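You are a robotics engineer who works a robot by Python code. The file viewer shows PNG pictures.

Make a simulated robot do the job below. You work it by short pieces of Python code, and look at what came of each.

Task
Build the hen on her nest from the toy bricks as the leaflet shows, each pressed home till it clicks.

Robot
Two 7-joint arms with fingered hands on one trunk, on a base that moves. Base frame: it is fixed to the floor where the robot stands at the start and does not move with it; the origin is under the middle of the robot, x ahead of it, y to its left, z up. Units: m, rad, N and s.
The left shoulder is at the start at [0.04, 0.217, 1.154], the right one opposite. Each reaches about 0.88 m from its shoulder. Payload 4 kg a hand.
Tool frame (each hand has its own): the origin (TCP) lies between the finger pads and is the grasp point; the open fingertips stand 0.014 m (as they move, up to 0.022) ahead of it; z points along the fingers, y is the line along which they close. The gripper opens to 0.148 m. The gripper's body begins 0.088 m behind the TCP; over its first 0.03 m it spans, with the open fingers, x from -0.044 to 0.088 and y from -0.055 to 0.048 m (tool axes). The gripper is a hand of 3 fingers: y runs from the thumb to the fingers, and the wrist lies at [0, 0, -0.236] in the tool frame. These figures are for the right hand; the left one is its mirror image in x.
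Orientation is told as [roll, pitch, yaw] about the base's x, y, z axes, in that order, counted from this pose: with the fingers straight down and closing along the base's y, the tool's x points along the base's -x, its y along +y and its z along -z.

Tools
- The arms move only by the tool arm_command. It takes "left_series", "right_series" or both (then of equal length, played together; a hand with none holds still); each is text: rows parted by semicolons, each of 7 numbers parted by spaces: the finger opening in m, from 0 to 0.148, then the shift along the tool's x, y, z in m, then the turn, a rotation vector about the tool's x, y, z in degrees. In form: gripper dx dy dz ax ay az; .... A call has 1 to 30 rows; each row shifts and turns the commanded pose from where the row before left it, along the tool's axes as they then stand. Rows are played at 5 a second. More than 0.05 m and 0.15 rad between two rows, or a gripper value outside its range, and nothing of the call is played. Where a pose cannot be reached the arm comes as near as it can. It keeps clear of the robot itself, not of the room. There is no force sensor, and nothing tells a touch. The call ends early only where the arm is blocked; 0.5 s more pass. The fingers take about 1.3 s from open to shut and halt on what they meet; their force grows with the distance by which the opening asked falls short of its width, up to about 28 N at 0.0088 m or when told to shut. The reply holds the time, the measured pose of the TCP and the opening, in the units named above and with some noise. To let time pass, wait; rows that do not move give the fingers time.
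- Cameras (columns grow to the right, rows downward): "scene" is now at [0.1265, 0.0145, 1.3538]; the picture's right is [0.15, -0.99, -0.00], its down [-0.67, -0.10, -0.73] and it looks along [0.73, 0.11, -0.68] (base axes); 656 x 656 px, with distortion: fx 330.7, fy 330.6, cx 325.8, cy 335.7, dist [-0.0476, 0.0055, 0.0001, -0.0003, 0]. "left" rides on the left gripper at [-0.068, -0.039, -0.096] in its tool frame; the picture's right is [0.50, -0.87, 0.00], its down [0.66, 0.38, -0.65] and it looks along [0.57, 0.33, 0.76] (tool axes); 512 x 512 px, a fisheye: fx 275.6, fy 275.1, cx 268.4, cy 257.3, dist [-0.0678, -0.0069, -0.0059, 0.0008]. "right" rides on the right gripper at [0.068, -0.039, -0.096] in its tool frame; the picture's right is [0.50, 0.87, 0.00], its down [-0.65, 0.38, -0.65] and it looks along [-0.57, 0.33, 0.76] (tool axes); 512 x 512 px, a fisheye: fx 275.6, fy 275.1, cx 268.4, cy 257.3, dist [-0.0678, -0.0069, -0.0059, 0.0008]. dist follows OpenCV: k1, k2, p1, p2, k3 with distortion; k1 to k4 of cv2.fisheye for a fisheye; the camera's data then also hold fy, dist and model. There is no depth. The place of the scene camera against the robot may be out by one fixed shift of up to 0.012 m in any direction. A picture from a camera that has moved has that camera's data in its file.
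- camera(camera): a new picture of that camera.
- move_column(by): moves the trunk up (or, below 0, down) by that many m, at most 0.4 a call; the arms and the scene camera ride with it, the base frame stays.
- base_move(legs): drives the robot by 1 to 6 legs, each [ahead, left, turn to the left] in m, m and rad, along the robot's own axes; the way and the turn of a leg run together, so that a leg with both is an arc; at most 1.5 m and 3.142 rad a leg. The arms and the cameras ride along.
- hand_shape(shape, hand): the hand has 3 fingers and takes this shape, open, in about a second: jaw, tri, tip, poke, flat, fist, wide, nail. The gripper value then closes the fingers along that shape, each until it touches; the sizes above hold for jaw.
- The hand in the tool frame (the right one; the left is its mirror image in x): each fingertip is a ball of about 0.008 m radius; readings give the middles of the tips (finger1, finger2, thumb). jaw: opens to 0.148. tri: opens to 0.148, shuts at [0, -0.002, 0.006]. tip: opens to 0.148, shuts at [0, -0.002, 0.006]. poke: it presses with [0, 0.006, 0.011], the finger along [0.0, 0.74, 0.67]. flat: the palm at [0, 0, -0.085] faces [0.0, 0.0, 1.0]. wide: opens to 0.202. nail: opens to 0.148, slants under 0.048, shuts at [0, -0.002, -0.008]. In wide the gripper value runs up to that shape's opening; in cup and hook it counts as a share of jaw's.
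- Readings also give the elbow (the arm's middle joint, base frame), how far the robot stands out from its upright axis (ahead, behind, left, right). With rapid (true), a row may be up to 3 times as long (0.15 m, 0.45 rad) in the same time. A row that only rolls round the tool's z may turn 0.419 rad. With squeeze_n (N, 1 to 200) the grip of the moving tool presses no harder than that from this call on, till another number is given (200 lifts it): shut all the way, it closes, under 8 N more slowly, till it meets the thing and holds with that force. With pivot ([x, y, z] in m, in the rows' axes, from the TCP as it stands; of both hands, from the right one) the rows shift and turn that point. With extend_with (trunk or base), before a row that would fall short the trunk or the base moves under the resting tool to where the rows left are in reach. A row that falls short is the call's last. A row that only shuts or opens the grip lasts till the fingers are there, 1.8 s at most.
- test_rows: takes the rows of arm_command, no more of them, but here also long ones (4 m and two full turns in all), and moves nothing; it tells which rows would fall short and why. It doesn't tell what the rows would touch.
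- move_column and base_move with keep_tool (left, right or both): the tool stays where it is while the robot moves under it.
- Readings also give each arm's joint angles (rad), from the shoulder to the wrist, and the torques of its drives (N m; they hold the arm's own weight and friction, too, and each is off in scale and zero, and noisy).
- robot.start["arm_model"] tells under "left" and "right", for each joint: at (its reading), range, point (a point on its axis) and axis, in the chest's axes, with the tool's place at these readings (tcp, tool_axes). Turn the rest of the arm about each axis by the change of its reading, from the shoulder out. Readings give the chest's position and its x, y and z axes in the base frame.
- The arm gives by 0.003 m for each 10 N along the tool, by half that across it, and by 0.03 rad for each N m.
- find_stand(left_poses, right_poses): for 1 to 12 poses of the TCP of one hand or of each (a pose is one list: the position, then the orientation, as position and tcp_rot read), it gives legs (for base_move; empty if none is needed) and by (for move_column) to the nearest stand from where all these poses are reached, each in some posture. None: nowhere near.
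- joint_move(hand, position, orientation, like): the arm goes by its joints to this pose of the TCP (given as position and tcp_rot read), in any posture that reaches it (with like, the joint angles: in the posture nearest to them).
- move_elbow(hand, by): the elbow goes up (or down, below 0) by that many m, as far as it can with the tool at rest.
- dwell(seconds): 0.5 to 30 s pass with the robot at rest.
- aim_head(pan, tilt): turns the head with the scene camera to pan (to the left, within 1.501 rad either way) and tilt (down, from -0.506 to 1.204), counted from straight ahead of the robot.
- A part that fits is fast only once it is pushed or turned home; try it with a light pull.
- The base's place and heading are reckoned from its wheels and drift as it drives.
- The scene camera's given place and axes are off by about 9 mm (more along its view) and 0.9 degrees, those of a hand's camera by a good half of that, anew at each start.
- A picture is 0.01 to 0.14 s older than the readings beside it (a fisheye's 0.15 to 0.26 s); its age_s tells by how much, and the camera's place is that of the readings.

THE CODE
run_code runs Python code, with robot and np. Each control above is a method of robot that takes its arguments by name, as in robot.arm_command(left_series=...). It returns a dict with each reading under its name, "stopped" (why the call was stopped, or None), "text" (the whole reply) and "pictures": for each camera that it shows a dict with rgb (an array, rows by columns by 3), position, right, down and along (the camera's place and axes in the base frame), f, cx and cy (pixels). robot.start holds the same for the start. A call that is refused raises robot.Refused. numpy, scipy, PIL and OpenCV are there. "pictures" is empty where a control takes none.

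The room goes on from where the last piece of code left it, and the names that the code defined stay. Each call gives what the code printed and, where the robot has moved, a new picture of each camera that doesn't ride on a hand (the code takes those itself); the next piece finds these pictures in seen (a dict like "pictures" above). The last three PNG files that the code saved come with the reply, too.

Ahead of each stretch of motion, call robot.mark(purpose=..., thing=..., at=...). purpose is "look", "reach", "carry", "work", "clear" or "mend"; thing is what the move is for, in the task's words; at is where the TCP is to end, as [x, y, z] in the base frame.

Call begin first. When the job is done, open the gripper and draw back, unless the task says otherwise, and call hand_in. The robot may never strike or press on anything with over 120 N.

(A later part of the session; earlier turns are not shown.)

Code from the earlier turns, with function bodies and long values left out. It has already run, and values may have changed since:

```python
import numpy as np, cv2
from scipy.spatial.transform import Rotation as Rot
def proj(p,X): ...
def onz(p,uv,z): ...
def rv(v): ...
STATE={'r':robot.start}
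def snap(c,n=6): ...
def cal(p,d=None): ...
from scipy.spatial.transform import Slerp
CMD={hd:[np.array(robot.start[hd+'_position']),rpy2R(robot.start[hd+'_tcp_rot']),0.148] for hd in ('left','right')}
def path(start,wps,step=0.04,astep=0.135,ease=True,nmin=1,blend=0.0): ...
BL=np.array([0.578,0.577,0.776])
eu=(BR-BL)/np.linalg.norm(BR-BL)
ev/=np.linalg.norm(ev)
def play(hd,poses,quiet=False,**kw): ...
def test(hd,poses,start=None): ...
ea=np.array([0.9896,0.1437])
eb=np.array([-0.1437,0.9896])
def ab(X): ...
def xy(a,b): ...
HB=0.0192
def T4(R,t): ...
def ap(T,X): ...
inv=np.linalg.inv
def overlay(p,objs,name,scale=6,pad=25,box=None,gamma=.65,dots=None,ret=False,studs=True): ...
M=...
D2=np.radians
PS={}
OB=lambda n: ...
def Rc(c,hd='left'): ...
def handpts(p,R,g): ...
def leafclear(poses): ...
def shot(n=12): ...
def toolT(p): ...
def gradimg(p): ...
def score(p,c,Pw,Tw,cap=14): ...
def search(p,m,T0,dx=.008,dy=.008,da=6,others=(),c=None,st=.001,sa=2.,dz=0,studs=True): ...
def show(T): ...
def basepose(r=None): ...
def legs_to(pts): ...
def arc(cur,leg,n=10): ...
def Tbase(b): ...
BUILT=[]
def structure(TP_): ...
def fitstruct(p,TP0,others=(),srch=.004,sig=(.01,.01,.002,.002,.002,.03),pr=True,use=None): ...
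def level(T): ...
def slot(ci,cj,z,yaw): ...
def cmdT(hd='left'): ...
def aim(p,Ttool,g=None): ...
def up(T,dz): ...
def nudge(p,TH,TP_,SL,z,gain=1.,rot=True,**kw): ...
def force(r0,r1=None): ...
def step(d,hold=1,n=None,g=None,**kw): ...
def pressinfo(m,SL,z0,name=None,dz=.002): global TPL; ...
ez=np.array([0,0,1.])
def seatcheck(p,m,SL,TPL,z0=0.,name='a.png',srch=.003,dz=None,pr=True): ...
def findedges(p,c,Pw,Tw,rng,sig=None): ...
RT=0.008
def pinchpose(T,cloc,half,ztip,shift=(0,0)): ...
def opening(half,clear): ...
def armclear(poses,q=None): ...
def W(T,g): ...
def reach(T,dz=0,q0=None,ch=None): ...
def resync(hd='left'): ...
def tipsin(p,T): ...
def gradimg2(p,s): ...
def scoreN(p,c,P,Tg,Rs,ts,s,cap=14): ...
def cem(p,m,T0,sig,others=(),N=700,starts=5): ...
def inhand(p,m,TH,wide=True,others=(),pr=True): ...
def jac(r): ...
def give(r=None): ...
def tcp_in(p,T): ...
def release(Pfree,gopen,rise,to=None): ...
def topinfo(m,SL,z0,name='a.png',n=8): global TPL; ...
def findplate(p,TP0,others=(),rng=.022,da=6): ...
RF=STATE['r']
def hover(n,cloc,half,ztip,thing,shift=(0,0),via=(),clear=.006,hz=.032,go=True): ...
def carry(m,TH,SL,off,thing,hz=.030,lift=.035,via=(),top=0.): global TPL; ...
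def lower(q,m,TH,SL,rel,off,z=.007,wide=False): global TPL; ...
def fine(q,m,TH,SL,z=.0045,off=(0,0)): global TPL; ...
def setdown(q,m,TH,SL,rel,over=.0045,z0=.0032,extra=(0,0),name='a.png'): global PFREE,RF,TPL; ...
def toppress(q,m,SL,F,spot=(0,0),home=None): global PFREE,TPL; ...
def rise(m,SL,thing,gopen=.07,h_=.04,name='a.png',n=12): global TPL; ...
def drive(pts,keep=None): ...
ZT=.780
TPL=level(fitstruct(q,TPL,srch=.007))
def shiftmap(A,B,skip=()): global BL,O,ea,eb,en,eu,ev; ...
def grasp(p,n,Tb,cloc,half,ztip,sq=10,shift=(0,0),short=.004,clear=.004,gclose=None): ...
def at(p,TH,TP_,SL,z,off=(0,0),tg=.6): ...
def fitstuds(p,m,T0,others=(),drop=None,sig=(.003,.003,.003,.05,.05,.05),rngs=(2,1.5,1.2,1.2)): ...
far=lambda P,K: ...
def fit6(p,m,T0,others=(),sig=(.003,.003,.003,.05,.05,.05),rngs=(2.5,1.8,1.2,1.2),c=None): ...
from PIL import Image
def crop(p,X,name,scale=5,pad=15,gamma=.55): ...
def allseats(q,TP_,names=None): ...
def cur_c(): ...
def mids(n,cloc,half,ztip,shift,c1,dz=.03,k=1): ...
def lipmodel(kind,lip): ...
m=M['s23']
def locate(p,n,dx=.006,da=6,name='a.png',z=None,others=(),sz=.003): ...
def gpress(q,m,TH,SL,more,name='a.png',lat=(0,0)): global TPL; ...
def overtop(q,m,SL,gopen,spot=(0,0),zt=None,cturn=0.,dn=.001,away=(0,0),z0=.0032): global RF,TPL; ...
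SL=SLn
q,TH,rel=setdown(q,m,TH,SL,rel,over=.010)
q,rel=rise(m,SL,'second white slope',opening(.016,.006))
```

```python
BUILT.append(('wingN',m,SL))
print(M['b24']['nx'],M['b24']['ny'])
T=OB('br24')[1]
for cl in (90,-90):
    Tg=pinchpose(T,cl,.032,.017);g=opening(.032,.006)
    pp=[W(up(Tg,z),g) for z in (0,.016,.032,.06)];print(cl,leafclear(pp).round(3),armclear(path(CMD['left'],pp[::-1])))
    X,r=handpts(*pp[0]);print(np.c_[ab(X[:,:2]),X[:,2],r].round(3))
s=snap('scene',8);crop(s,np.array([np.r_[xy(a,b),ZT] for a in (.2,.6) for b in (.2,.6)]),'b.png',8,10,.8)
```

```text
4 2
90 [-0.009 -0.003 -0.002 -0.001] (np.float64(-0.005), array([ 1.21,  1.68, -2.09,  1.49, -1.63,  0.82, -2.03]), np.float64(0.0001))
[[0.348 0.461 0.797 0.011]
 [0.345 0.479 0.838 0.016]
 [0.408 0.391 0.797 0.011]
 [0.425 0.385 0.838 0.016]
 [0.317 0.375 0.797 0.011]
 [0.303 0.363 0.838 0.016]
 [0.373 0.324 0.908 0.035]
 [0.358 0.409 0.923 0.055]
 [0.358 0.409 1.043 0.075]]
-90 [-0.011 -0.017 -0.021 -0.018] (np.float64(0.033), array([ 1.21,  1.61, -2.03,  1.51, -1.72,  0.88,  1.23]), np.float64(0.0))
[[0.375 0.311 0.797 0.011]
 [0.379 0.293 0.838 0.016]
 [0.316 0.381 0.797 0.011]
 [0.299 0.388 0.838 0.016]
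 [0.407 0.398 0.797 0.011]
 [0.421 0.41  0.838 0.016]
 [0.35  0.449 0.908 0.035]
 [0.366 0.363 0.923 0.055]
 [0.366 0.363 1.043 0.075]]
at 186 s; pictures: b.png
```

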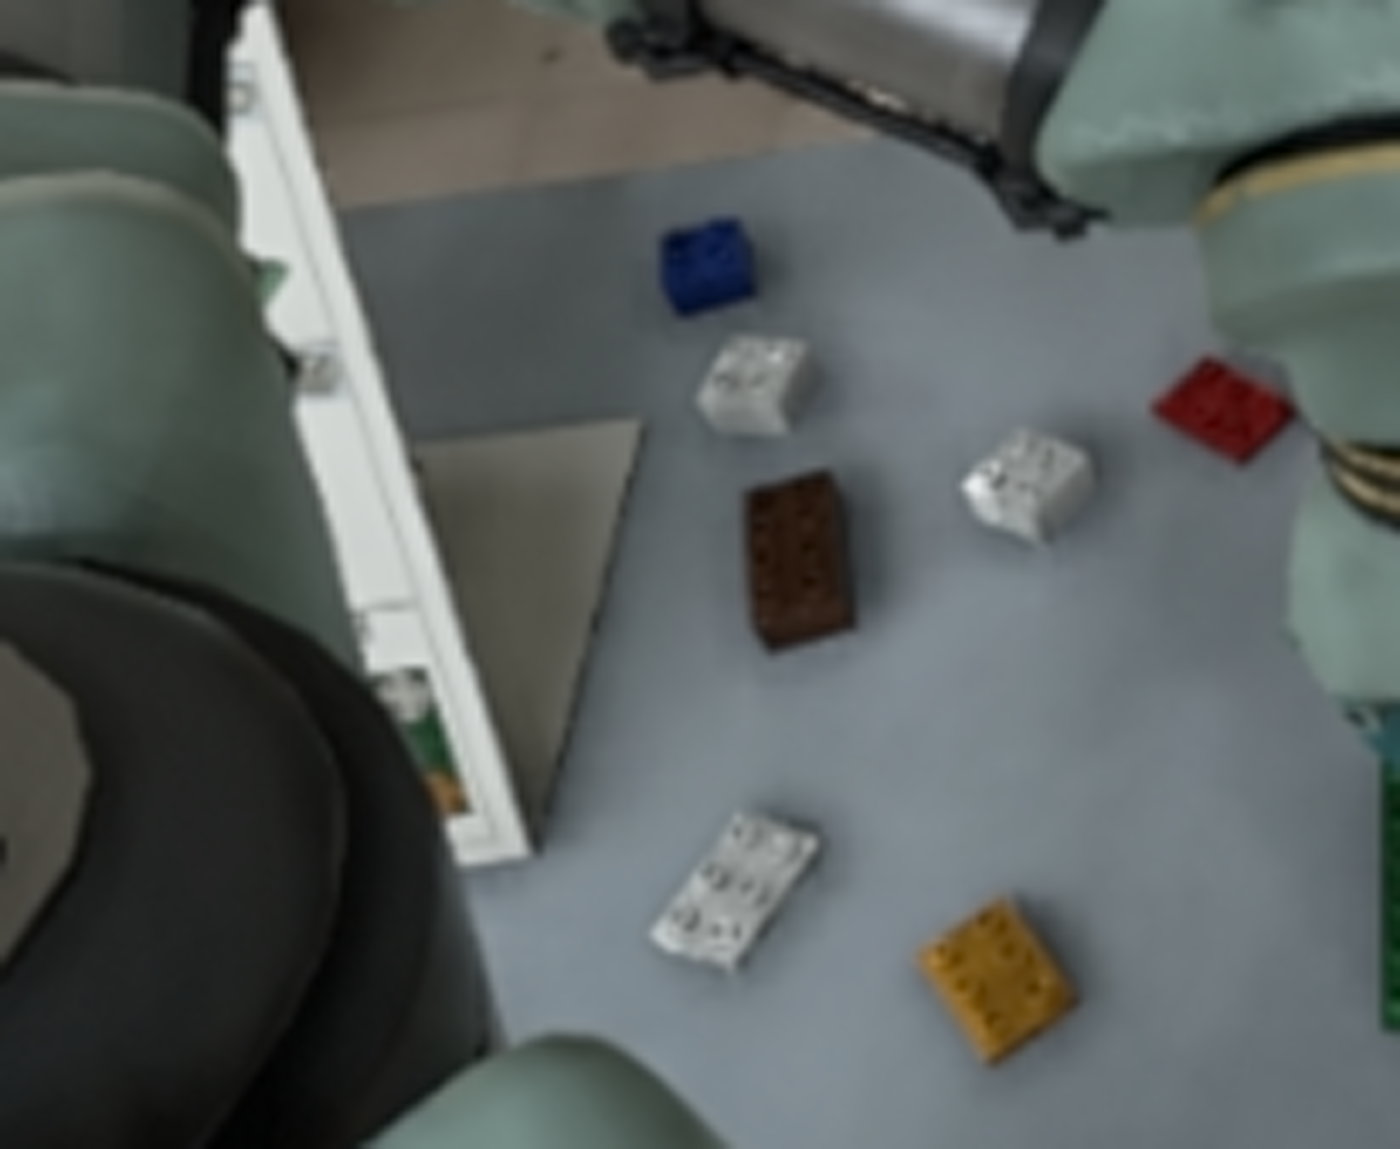

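```python
TILT=0.
def pinchpose(T,cloc,half,ztip,shift=(0,0),tilt=None):
    "tool pose for a two-finger pinch; cloc: direction of the third finger in the piece frame (deg); tilt>0 raises the third finger"
    tilt=TILT if tilt is None else tilt
    yaw=np.arctan2(T[1,0],T[0,0]);c=yaw+D2(cloc);u=np.array([np.cos(c),np.sin(c),0]);r=(half+RT)/np.cos(D2(30))
    Rt=rv(np.cross(u,ez)*D2(tilt))
    return T4(Rt@Rc(c),ap(T,[shift[0],shift[1],0])+[0,0,ztip]+Rt@(u*r/2+[0,0,.006]))
for tl in (10,14,18):
    Tg=pinchpose(T,90,.032,.017,tilt=tl);g=opening(.032,.006)
    pp=[W(up(Tg,z),g) for z in (0,.016,.032,.06)];print(tl,leafclear(pp).round(3),armclear(path(CMD['left'],pp[::-1])))
X,r=handpts(*pp[0]);print(np.c_[ab(X[:,:2]),X[:,2],r].round(3))
# leaflet corners in the scene picture
c=cal(s);print(ab(BL[:2]),BL,eu,ev)
for X in (BL,BL+.42*eu,BL+.42*eu+.3*ev): print(ab(X[:2]).round(3),X[2].round(3),proj(c,X[None]).round(1))
for n in ('br24','wp','blue','w22a'): print(n,proj(c,np.r_[PS[n][:2],ZT+.015][None]).round(1))
a=cv2.resize(s['rgb'][260:460,60:260],None,fx=5,fy=5,interpolation=cv2.INTER_CUBIC).clip(0,255).astype(np.uint8)
for X in [BL+.42*eu+v*ev for v in np.linspace(0,.3,16)]+[np.r_[PS[n][:2],ZT+.015] for n in ('br24','wp','blue','w22a','w22b')]:
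    u=proj(c,X[None])[0];cv2.circle(a,tuple(((u-[60,260]+.5)*5).astype(int)),3,(255,0,255),-1)
Image.fromarray(a).save('b.png')
```

```text
10 [ 0.023  0.019  0.011 -0.003] (np.float64(0.029), array([ 1.2 ,  1.62, -2.02,  1.51, -1.9 ,  1.04, -1.88]), np.float64(0.0))
14 [ 0.025  0.017  0.009 -0.005] (np.float64(0.044), array([ 1.2 ,  1.59, -2.01,  1.51, -1.98,  1.14, -1.85]), np.float64(0.0))
18 [ 0.023  0.015  0.007 -0.007] (np.float64(0.055), array([ 1.2 ,  1.55, -2.  ,  1.51, -2.05,  1.23, -1.83]), np.float64(0.0))
[[0.349 0.458 0.821 0.011]
 [0.348 0.462 0.865 0.016]
 [0.408 0.391 0.796 0.011]
 [0.427 0.373 0.832 0.016]
 [0.317 0.375 0.796 0.011]
 [0.305 0.351 0.832 0.016]
 [0.379 0.293 0.883 0.035]
 [0.365 0.37  0.924 0.055]
 [0.371 0.333 1.038 0.075]]
[[0.2615 0.8826]] [0.5913 0.5673 0.776 ] [ 0.1084 -0.9941  0.0048] [0.4912 0.0577 0.8691]
[[0.262 0.883]] 0.776 [[-53.3 440.6]]
[[0.254 0.463]] 0.778 [[133.7 415.5]]
[[0.402 0.461]] 1.039 [[ 91.5 285.2]]
br24 [[170.7 368.3]]
wp [[161.2 415.8]]
blue [[157.1 325.3]]
w22a [[205.1 357.6]]
at 186 s; pictures: b.png
```

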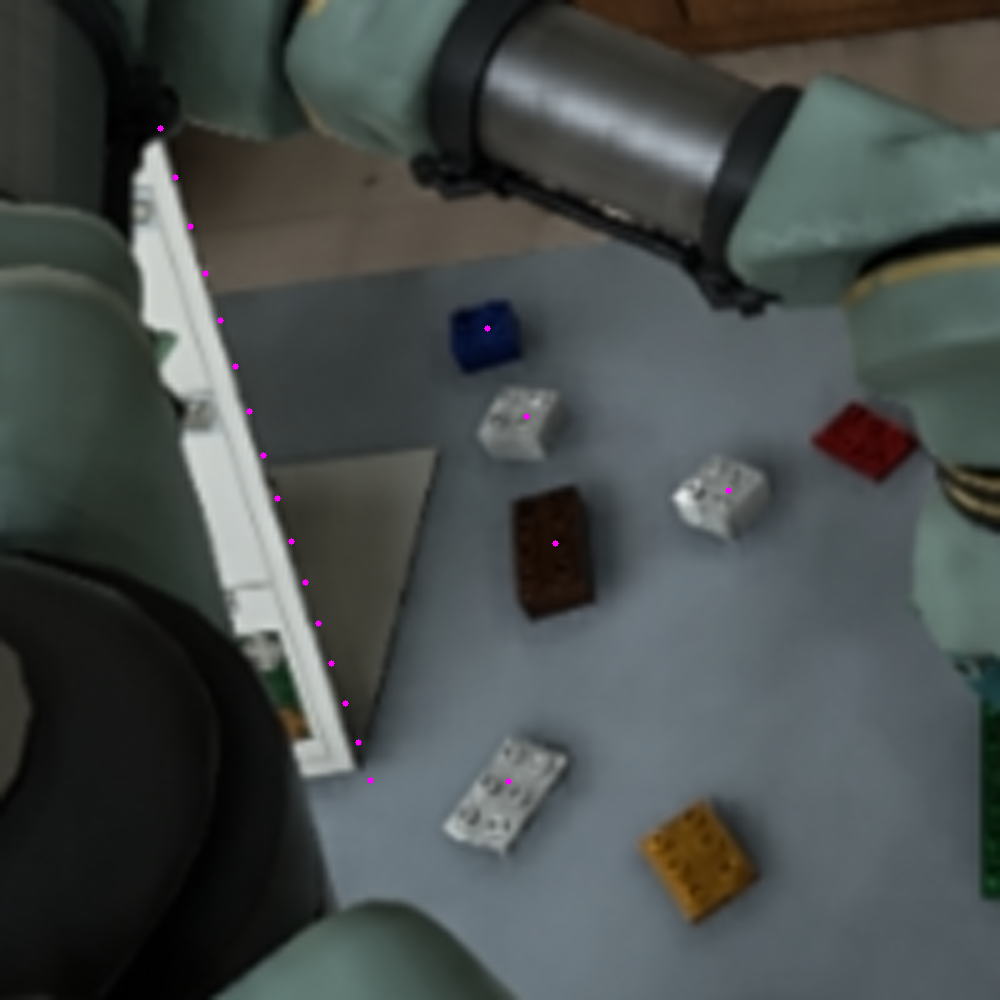

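```python
def hover(n,cloc,half,ztip,thing,shift=(0,0),via=(),clear=.006,hz=.032,go=True,side=(0,0,0),pre=None):
    Tg=pinchpose(OB(n)[1],cloc,half,ztip,shift);g=opening(half,clear);hv=up(Tg,hz);hv[:3,3]+=side
    p,R,g0=CMD['left'];d=p-hv[:3,3];d[2]=0;d=d/max(np.linalg.norm(d),1e-6)*min(.035,np.linalg.norm(d)/2)
    d=d+[0,0,max(.015,min(.04,p[2]-hv[2,3]))] if pre is None else np.array(pre)
    pp=path(CMD['left'],list(via)+[(hv[:3,3]+d,hv[:3,:3],g),W(hv,g)],blend=1.);pp+=[pp[-1]]*2
    t=test('left',pp[:30]);print(len(pp),t,'leaflet',leafclear(pp).min().round(3),armclear(pp))
    if 'every row' not in t or not go: return None
    robot.mark(purpose='reach',thing=thing,at=list(map(float,Tg[:3,3])))
    play('left',pp);print(STATE['r']['left_joint angles']);return shot()
TILT=12.;EB=np.r_[eb,0];EA=np.r_[ea,0]
kw=dict(clear=.005,hz=.032,side=-EB*.012,pre=-EB*.05+ez*.025)
hover('br24',90,.032,.017,'brown 2x4 brick',go=False,**kw)
```

```text
16 every row is in reach leaflet 0.011 (np.float64(0.054), array([ 1.27,  1.65, -1.96,  1.59, -2.03,  1.25, -1.89]), np.float64(0.0))
at 186 s; pictures: scene
```

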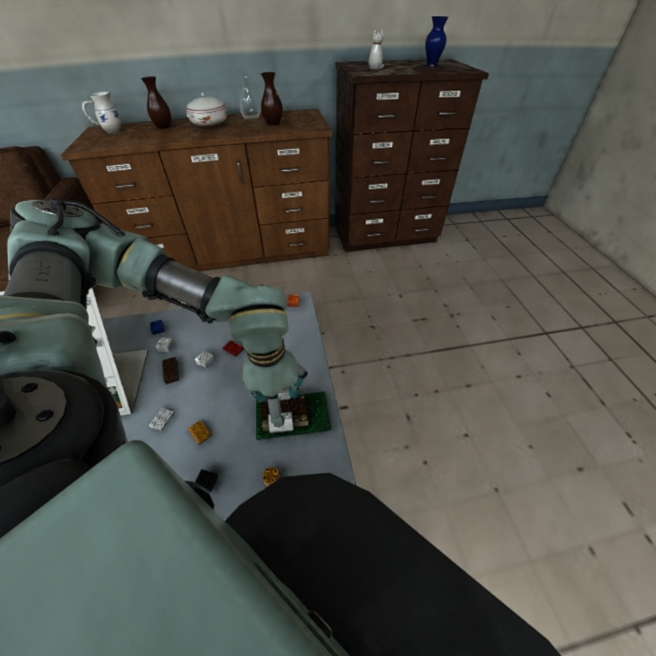

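```python
kw=dict(clear=.005,hz=.028,side=-EB*.022,pre=-EB*.045+ez*.028)
p=hover('br24',90,.032,.017,'brown 2x4 brick',**kw)
Tb=locate(p,'br24',.01,6)
Image.fromarray((255*(np.clip(cv2.resize(p['rgb'],None,fx=2,fy=2,interpolation=cv2.INTER_CUBIC),0,255)/255)**.7).astype(np.uint8)).save('b.png')
```

```text
16 every row is in reach leaflet 0.016 (np.float64(0.062), array([ 1.27,  1.63, -1.97,  1.59, -2.03,  1.25, -1.86]), np.float64(0.0))
left t 189.9 p [0.7524 0.0859 0.8365] rpy [  5.96  10.14 -42.06] err mm [ 2.55 -0.19  0.83] deg [-0.23 -0.1  -0.02] w 0.0871 stopped None
[1.192, 1.651, -1.874, 1.611, -2.035, 1.253, -1.869]
br24 score 10.0 moved [0.5 2.8] (array([753.94,  90.36, 777.82]), array([ 0. ,  0. , 17.5])) 360 0.97
at 190 s; pictures: scene, a.png, b.png
```

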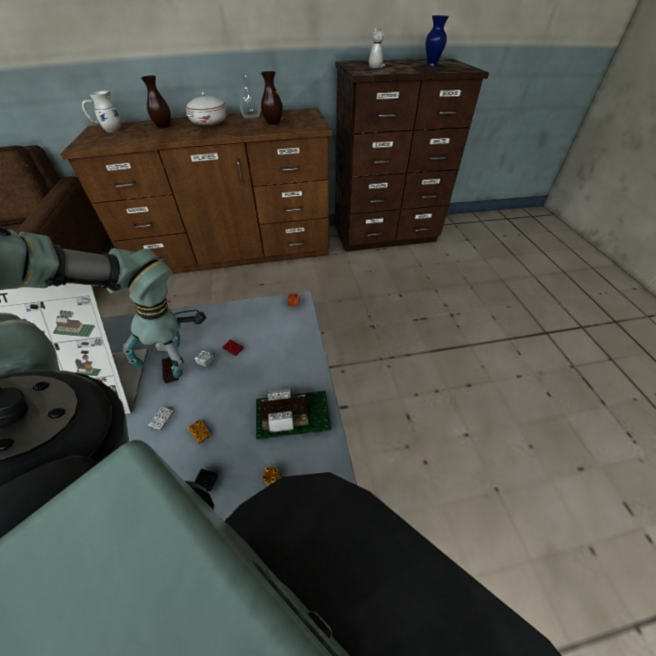

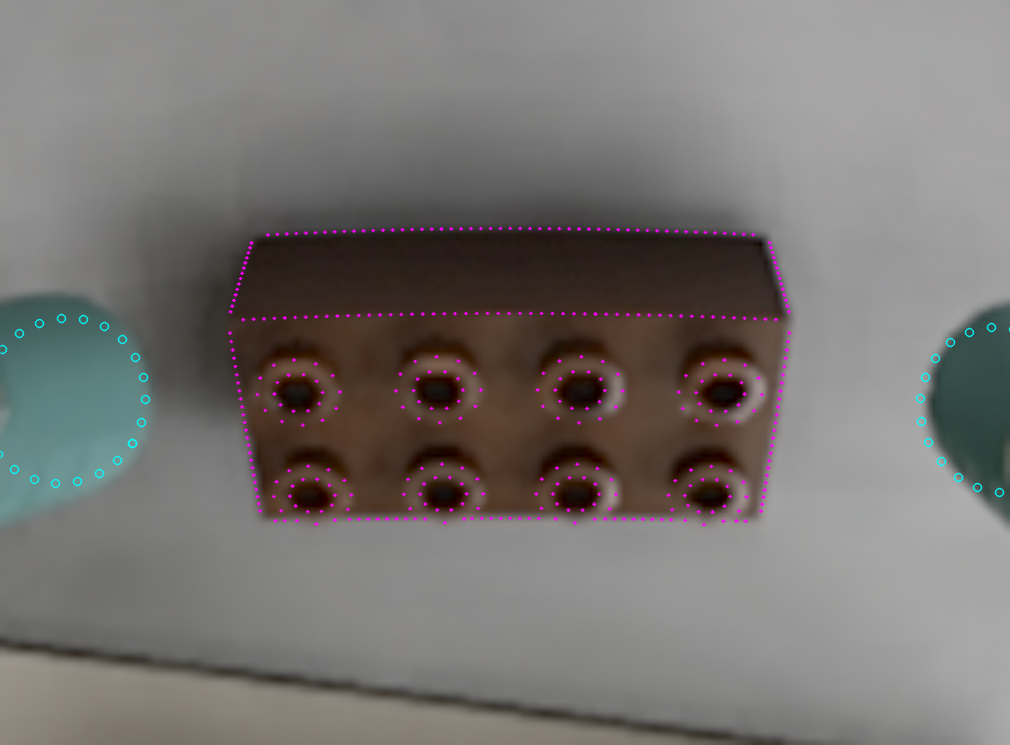

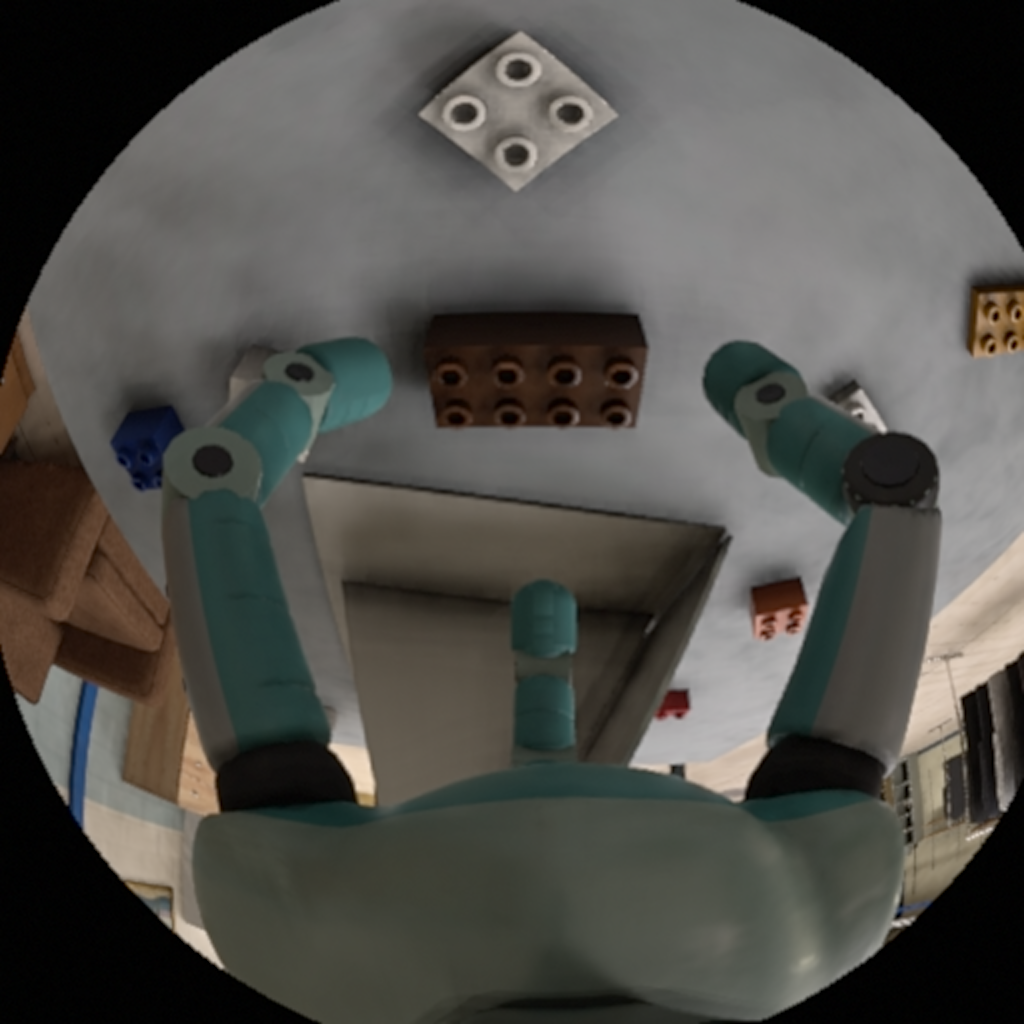

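```python
p2=shot(24)
def zoom(p,box,name,scale=6,gamma=.7):
    a=cv2.resize(p['rgb'][box[1]:box[3],box[0]:box[2]],None,fx=scale,fy=scale,interpolation=cv2.INTER_CUBIC);Image.fromarray((255*(np.clip(a,0,255)/255)**gamma).astype(np.uint8)).save(name)
zoom(p2,(40,160,220,420),'b.png',5)
c=cal(p2)
for u in ((165,358),(166,365),(175,372),(152,237),(172,292),(325,307),(362,264)): print(u,ab(onz(c,np.array([u],float),ZT)[:,:2]).round(3))
for n in('w22a',): locate(p2,n,.01,8,None)
```

```text
(165, 358) [[0.499 0.848]]
(166, 365) [[0.509 0.914]]
(175, 372) [[0.496 0.979]]
(152, 237) [[0.449 0.461]]
(172, 292) [[0.441 0.552]]
(325, 307) [[0.266 0.552]]
(362, 264) [[0.26  0.465]]
w22a score 13.4 moved [1.1 2. ] (array([783.15,   9.85, 778.95]), array([  0.  ,   0.  , -29.32])) 184 1.0
at 190 s; pictures: b.png
```

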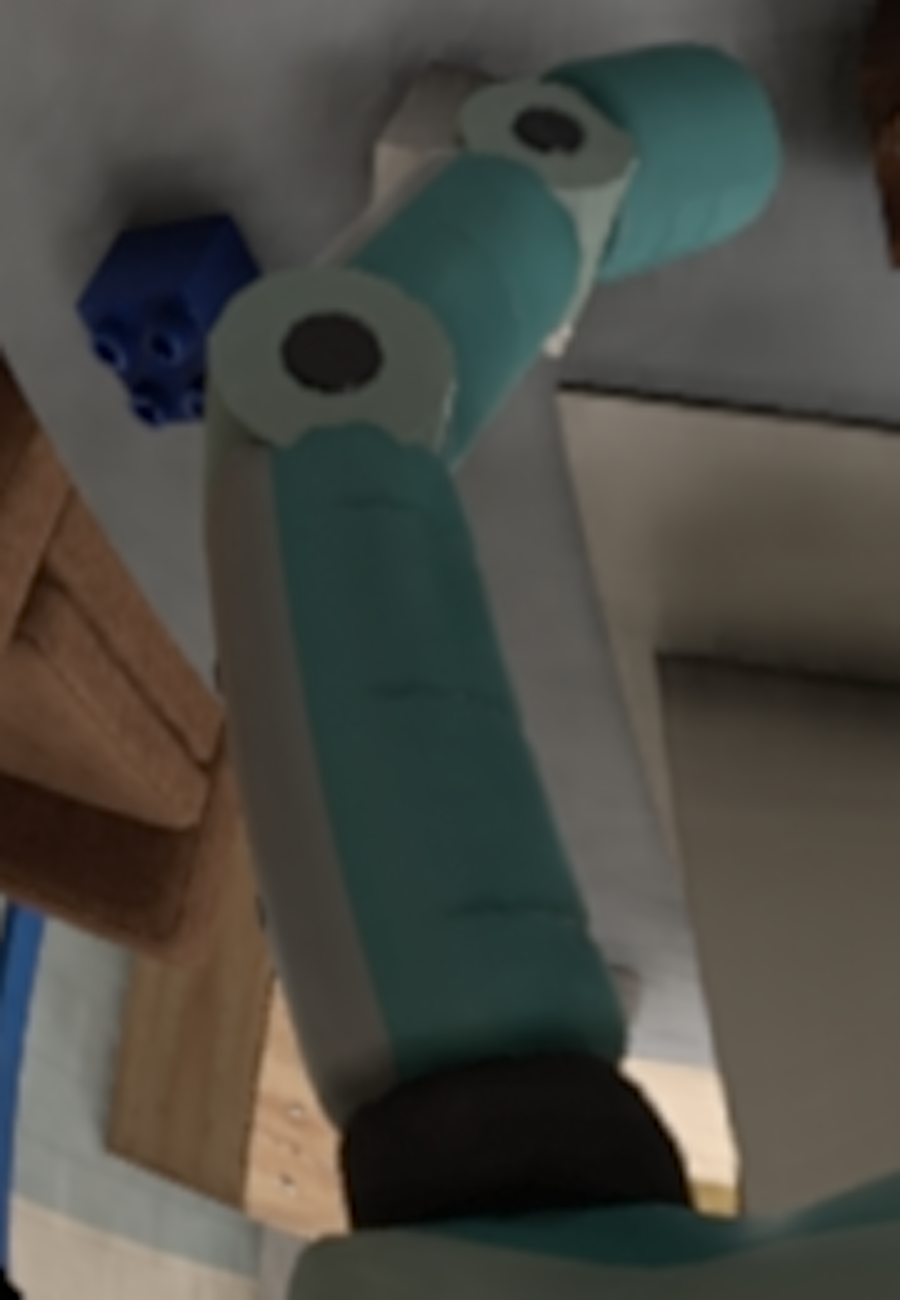

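```python
PBEH=[p2]
m=M['b24']
TH=grasp(p,'br24',Tb,90,.032,.017,11,clear=.004)
p3=shot(16);PBEH.append(p3);zoom(p3,(40,160,260,440),'c.png',4)
```

```text
br24 score 8.9 moved [ 0.2 -0.9] (array([754.16,  89.5 , 777.62]), array([ 0. ,  0. , 17.5])) 339 0.91
 tips before closing [[42.7, -2.5, 17.1], [-2.6, 72.1, 33.4], [-44.9, -2.2, 16.9]]
 rest mm [ 1.  -0.2 -0.3]
left t 193.0 p [0.7461 0.1103 0.8035] rpy [  6.07  10.49 -41.71] err mm [ 0.96  0.02 -0.73] deg [-0.07  0.05  0.09] w 0.0626 stopped None
[[-0.0335, 0.0241, 0.0059], [0.0212, 0.0116, 0.0022], [-0.0004, -0.0415, 0.0061]]
score 9.7 n 298 med 0.186 inl 0.9 sd deg [0.21 0.3  0.21] 
 tips in piece [[36.7, -0.6, 15.0], [1.6, 42.0, 25.8], [-36.8, 0.7, 15.0]] world (array([752.95,  94.33, 780.49]), array([ 2.5 , -0.82, 21.95]))
at 193 s; pictures: scene, b.png, c.png
```

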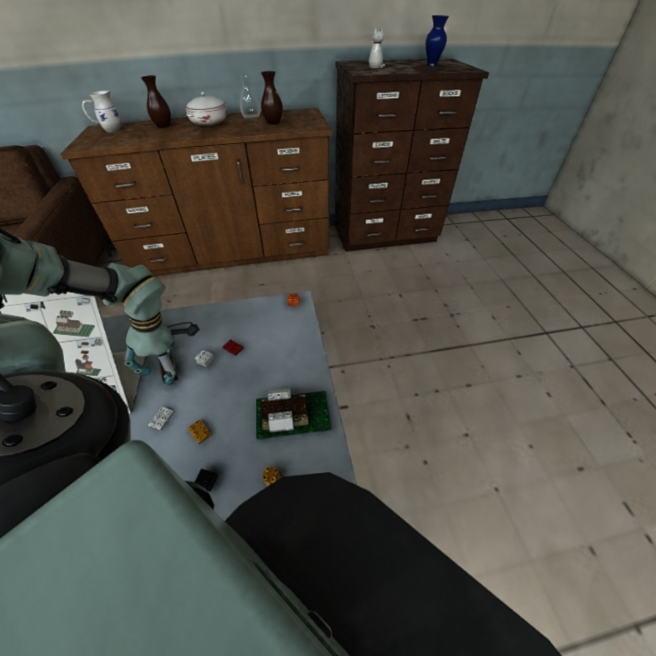

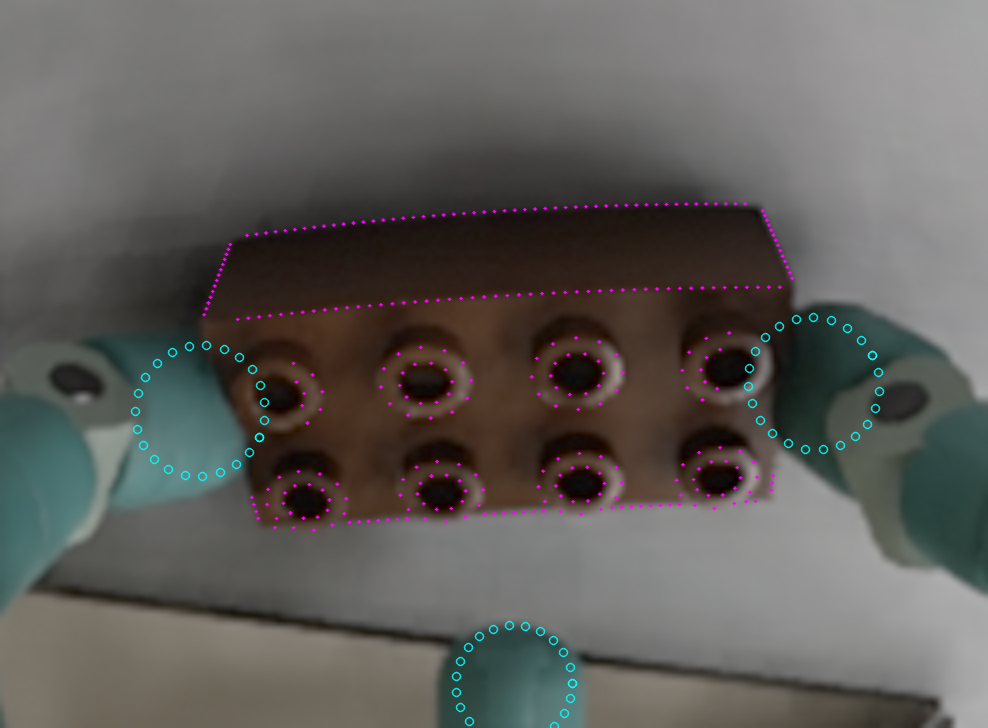

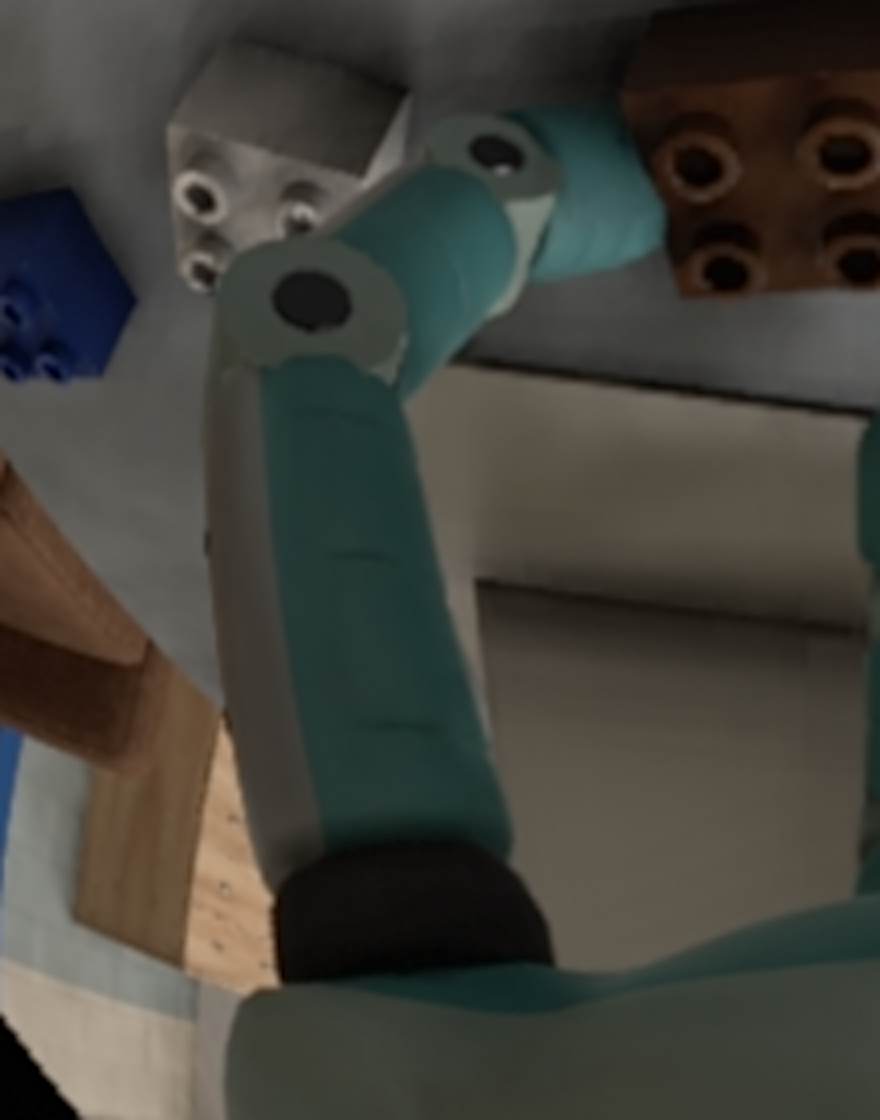

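```python
SL=slot(3.5,2.5,2*HB,90)
P_,R_,g_=CMD['left']
q,TH,rel=carry(m,TH,SL,(0,0),'brown 2x4 brick',hz=.024,lift=.024,via=[(P_-EB*.05-EA*.02+ez*.055,R_,g_)])
```

```text
13 every row is in reach leaflet 0.012 (np.float64(0.04), array([ 1.24,  1.21, -1.73,  2.21, -2.43,  1.78, -1.26]), np.float64(0.0))
left t 195.8 p [ 0.6169 -0.1777  0.878 ] rpy [  6.13  10.31 -54.49] err mm [-0.71 -0.5   2.91] deg [-0.01 -0.09  0.15] w 0.0634 stopped None
[1.241, 1.227, -1.723, 2.241, -2.443, 1.787, -1.251] [[-0.0376, 0.0214, 0.0059], [0.0212, 0.0116, 0.0022], [-0.0004, -0.0415, 0.0061]]
score 10.0 n 281 med 0.195 inl 0.92 sd deg [0.22 0.33 0.24] 
 tips in piece [[37.2, -0.4, 15.8], [-0.5, 44.0, 29.0], [-35.9, 0.6, 16.0]] world (array([ 619.15, -196.9 ,  852.67]), array([ 0.17, -0.16,  5.08]))
plate (array([ 620.8 , -212.66,  786.77]), array([ -0.  ,  -0.  , -85.25])) n 1217 med 0.126 inl 0.92
piece in its slot: mm, deg (array([-0.34, -0.16, 27.5 ]), array([ 0.17, -0.17,  0.33]))
at 196 s; pictures: scene, a.png
```

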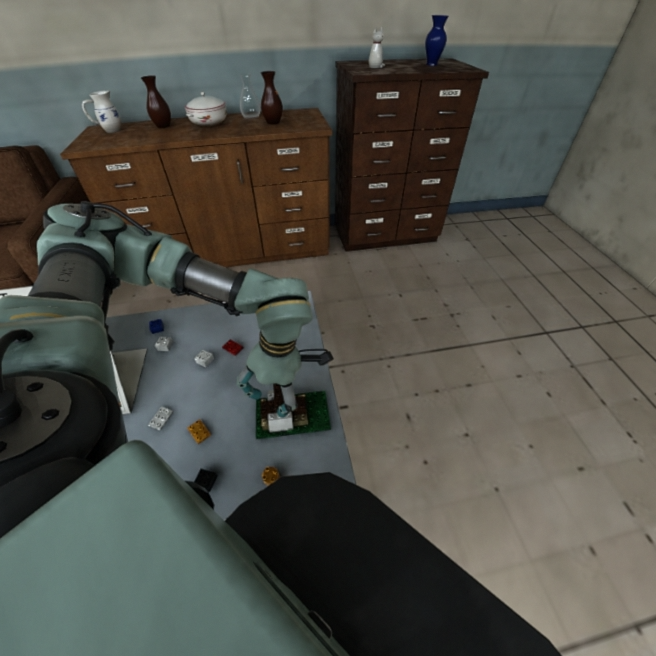

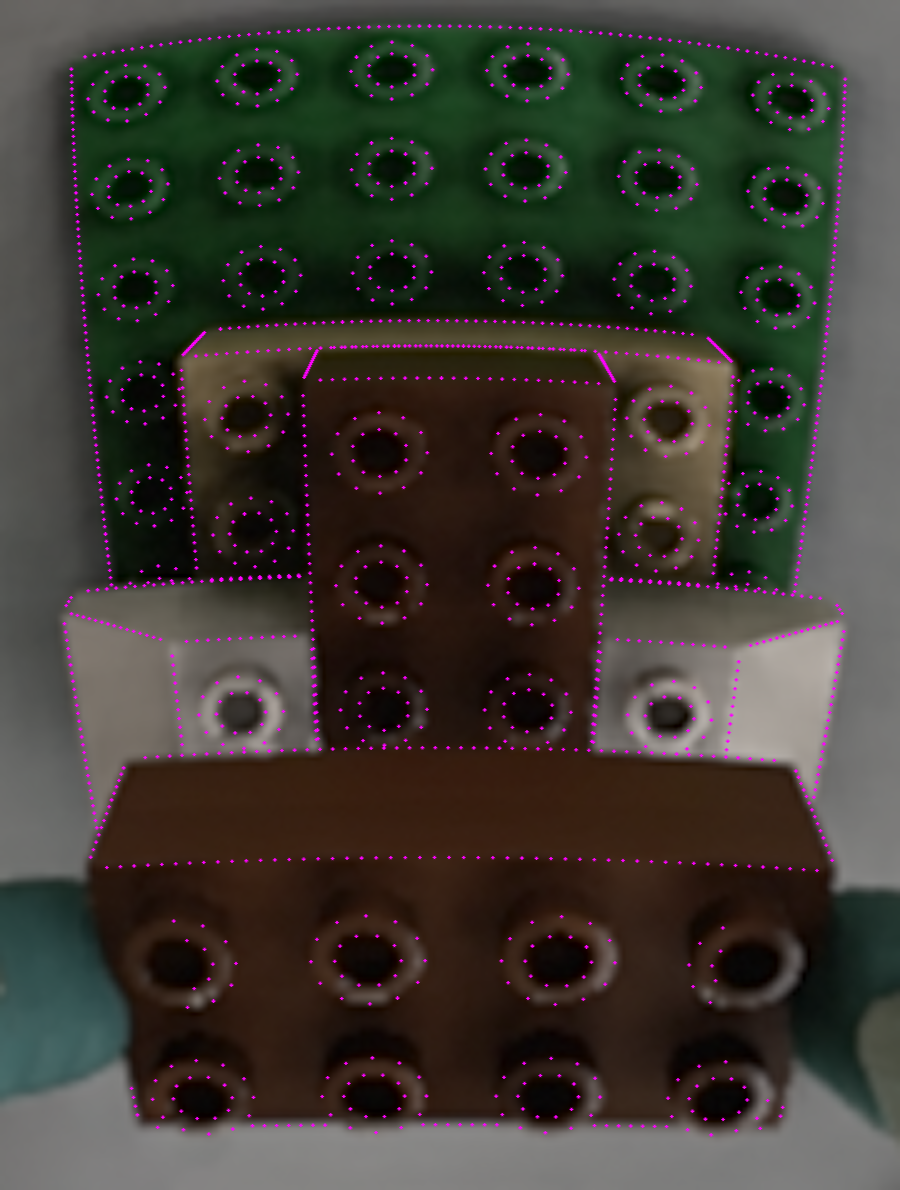

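```python
q,TH,rel=lower(q,m,TH,SL,rel,(0,0),z=.0062)
```

```text
left t 196.9 p [ 0.6176 -0.1773  0.8564] rpy [  6.02  10.43 -55.  ] err mm [-0.49 -0.34  2.65] deg [ 0.13 -0.02 -0.01] w 0.0634 stopped None
score 9.8 n 289 med 0.157 inl 0.88 sd deg [0.22 0.3  0.21] 
 tips in piece [[37.2, -0.3, 15.6], [-0.5, 44.2, 28.4], [-35.9, 0.8, 15.6]] world (array([ 620.61, -197.21,  830.72]), array([0.63, 0.11, 4.61]))
plate (array([ 622.1 , -212.17,  785.19]), array([  0.01,  -0.01, -85.39])) n 1076 med 0.143 inl 0.89
piece in its slot: mm, deg (array([-0.28, -0.98,  7.13]), array([0.64, 0.11, 0.  ]))
at 197 s; pictures: scene, a.png
```

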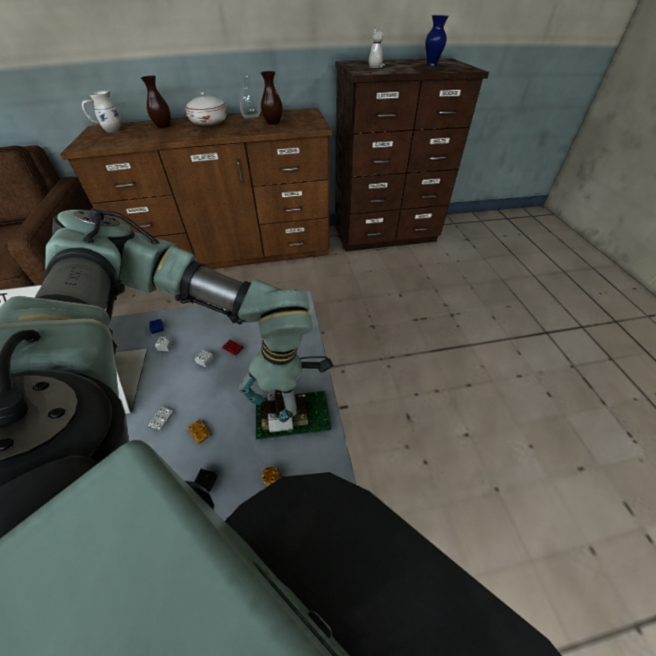

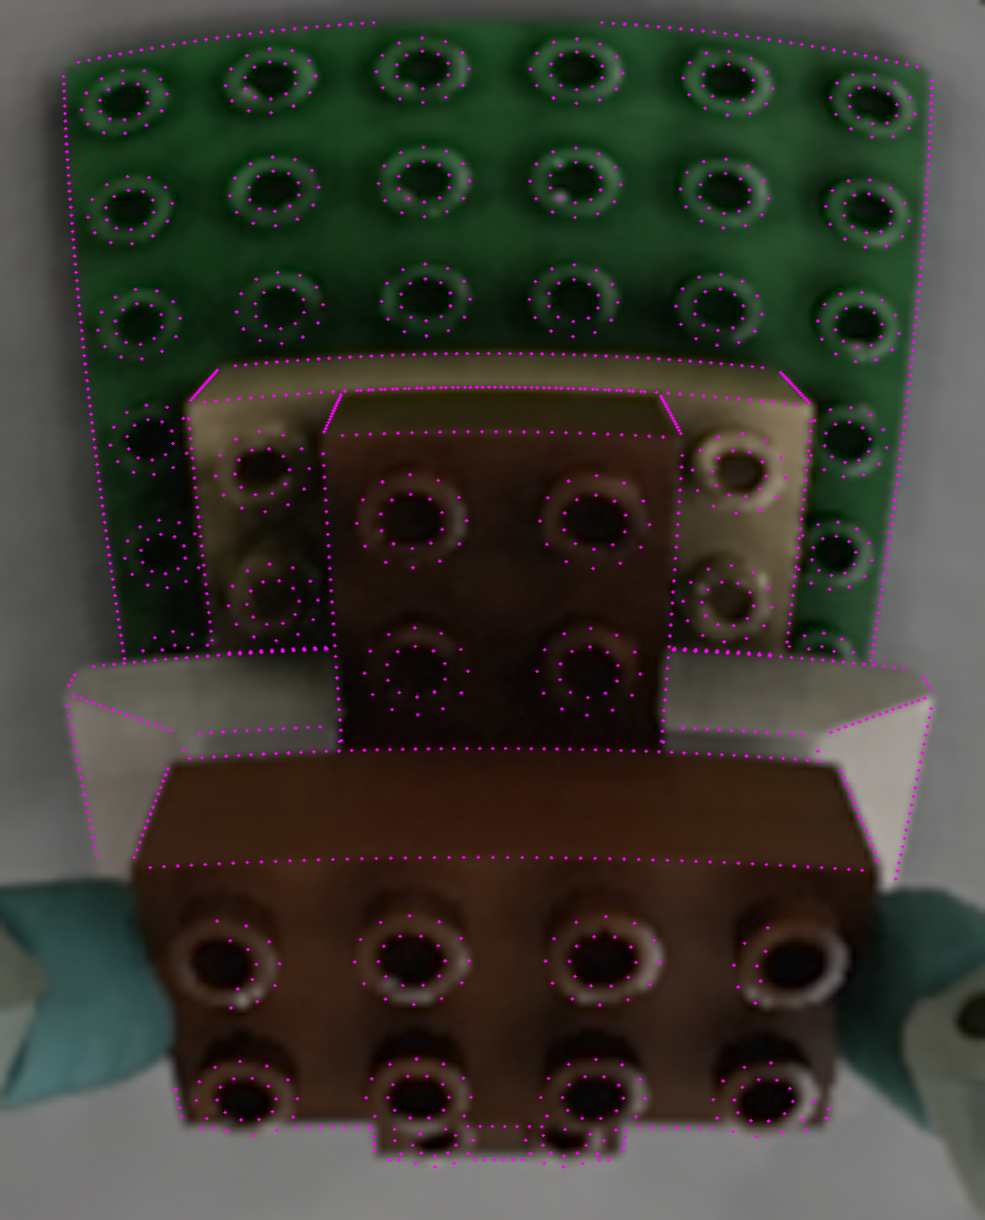

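```python
robot.mark(purpose='work',thing='brown 2x4 brick',at=list(map(float,(TPL@SL@inv(TH))[:3,3])))
q,TH,rel=setdown(q,m,TH,SL,rel)
```

```text
left t 197.8 p [ 0.615  -0.176   0.8519] rpy [  5.9    9.97 -55.18] err mm [-3.29 -0.71  6.57] deg [-0.31 -0.19 -0.16] w 0.0633 stopped None
F [-0.1 -1.8 10.8] [[-0.037, 0.022, 0.0049], [0.0212, 0.0116, 0.0022], [-0.0004, -0.0415, 0.0061]]
score 9.5 n 288 med 0.137 inl 0.89 sd deg [0.28 0.31 0.25] 
 tips in piece [[37.4, 0.3, 15.5], [-0.5, 44.2, 27.6], [-35.9, 0.8, 14.9]] world (array([ 619.46, -196.87,  826.58]), array([-0.07, -0.41,  4.52]))
plate (array([ 620.79, -212.41,  785.1 ]), array([  0.01,  -0.02, -85.33])) n 1090 med 0.142 inl 0.89
piece in its slot: mm, deg (array([-0.05, -0.42,  3.09]), array([-0.05, -0.41, -0.15]))
at 198 s; pictures: scene, a.png
```

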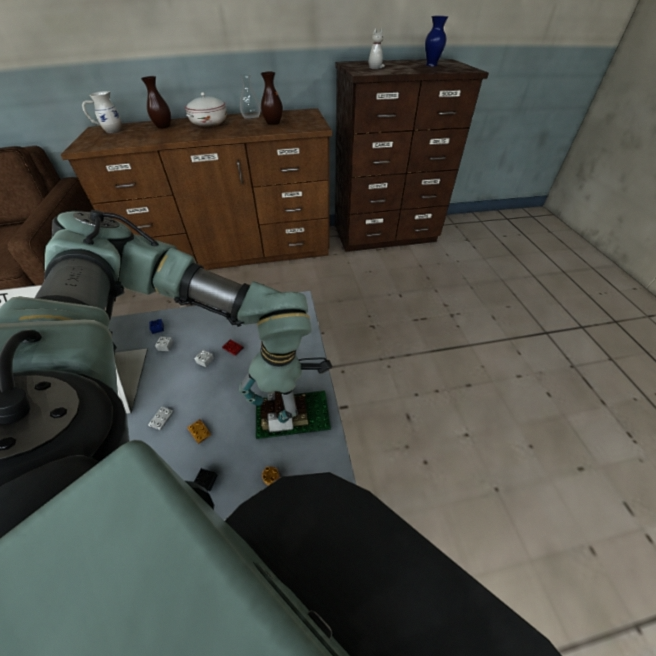

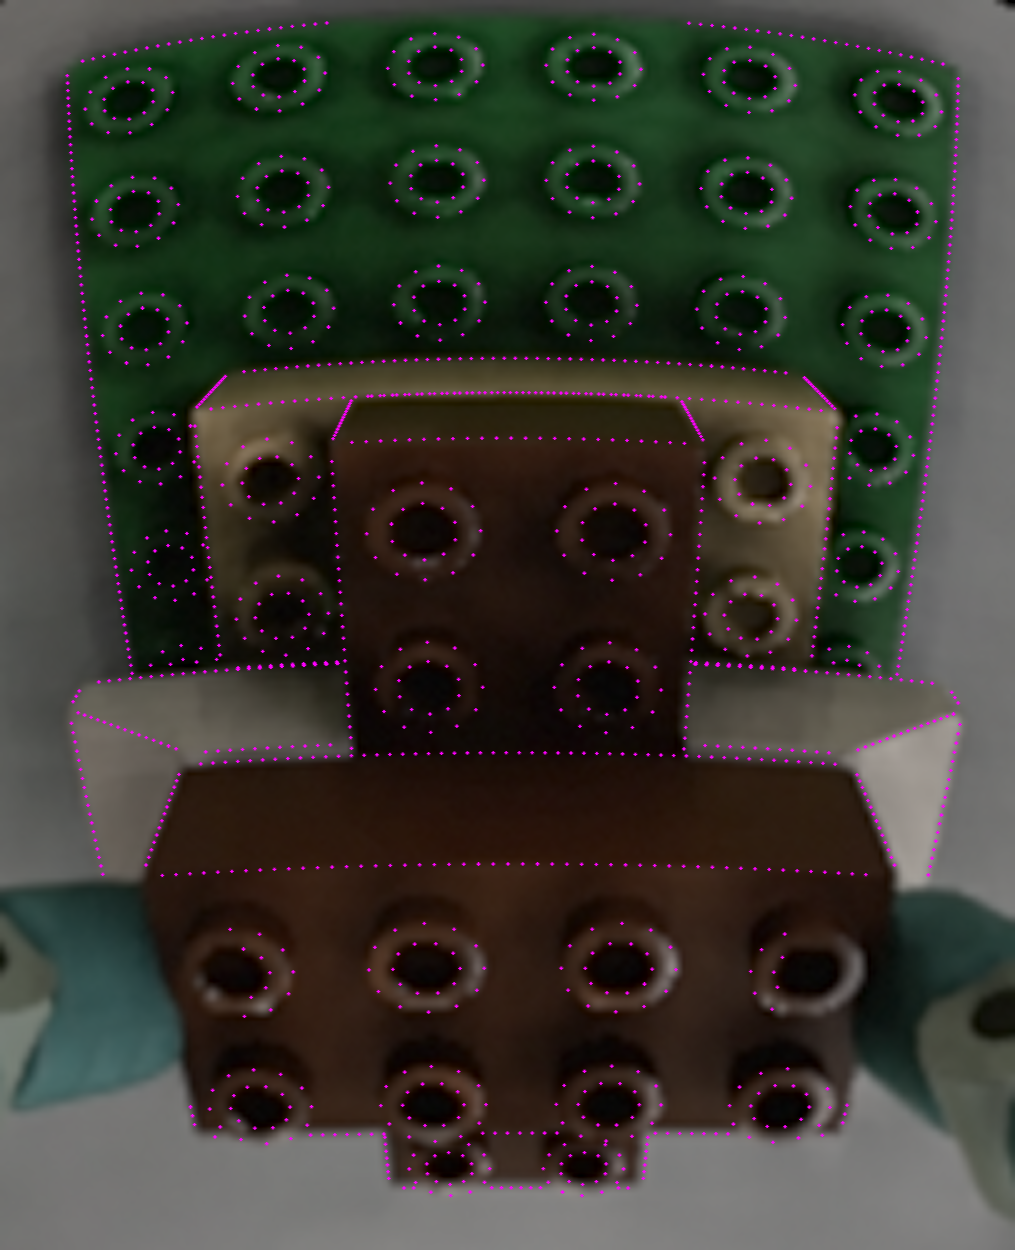

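```python
def overtop(q,m,SL,gopen,spot=(0,0),zt=None,cturn=0.,dn=.001,away=(0,0),z0=.0032):
    "let go, rise over the piece and shut the fingers above it"
    global RF,TPL
    p,R,g=CMD['left'];Tw=TPL@SL;Tp=toolT(q);Rt=Tp[:3,:3];c=np.arctan2(*(Rt@np.array([np.cos(D2(30)),np.sin(D2(30)),0]))[[1,0]])
    yaw=np.arctan2(Tw[1,0],Tw[0,0]);c=yaw+np.round((c-yaw)/(np.pi/2))*np.pi/2+cturn
    zt=m['H']+.0032+.0041+.0093+.006+.005 if zt is None else zt
    top=PFREE-ez*(.0032-z0)+ap(Tw,[spot[0],spot[1],zt])-Tp[:3,3];Rn=Rc(c);aw=Tw[:3,:2]@np.array(away)
    P0=PFREE-ez*dn;zmin=np.array(tipsin(q,Tw))[:,2].min()/1000;H1=max(.009,m['H']+z0+.0041+.0095-zmin)
    P1=P0+aw+ez*H1;sl=Slerp([0,1],Rot.from_matrix([R,Rn]));k=max(2,int(np.ceil(Rot.from_matrix(R.T@Rn).magnitude()/.11)))
    pp=[(P0,R,g),(P0,R,(g+gopen)/2),(P0+aw*.5,R,gopen),(P0+aw+ez*min(.007,H1/2),R,gopen),(P1,R,gopen)]
    for i in range(k):
        s=(i+1)/k;P=P1+(top-P1)*s;P[2]=max(P[2],P1[2]+(top[2]-P1[2])*min(1,s*2));pp.append((P,sl(s).as_matrix(),gopen*(1-.65*s)))
    pp+=[(top,Rn,0.)]*2
    play('left',pp,squeeze_n=15);RF=STATE['r']
    q=shot(8);TPL=level(fitstruct(q,TPL,[(m,up(Tw,z0))],.005));print('tips in slot',tipsin(q,TPL@SL))
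    overlay(q,structure(TPL)+[(m,up(TPL@SL,z0))],'a.png',4,12);return q
q=overtop(q,m,SL,opening(.032,.002),(0,0))
```

```text
left t 201.9 p [ 0.6204 -0.1964  0.8711] rpy [ -0.17   0.29 -55.41] err mm [ 0.28 -0.78  2.37] deg [ 0.14  0.3  -0.07] w 0.0 stopped None
plate (array([ 621.5 , -212.09,  785.62]), array([  0.01,  -0.01, -85.31])) n 1039 med 0.117 inl 0.92
tips in slot [[7.1, -2.9, 41.0], [1.6, 6.3, 40.6], [-4.3, -2.7, 40.2]]
at 202 s; pictures: scene, a.png
```

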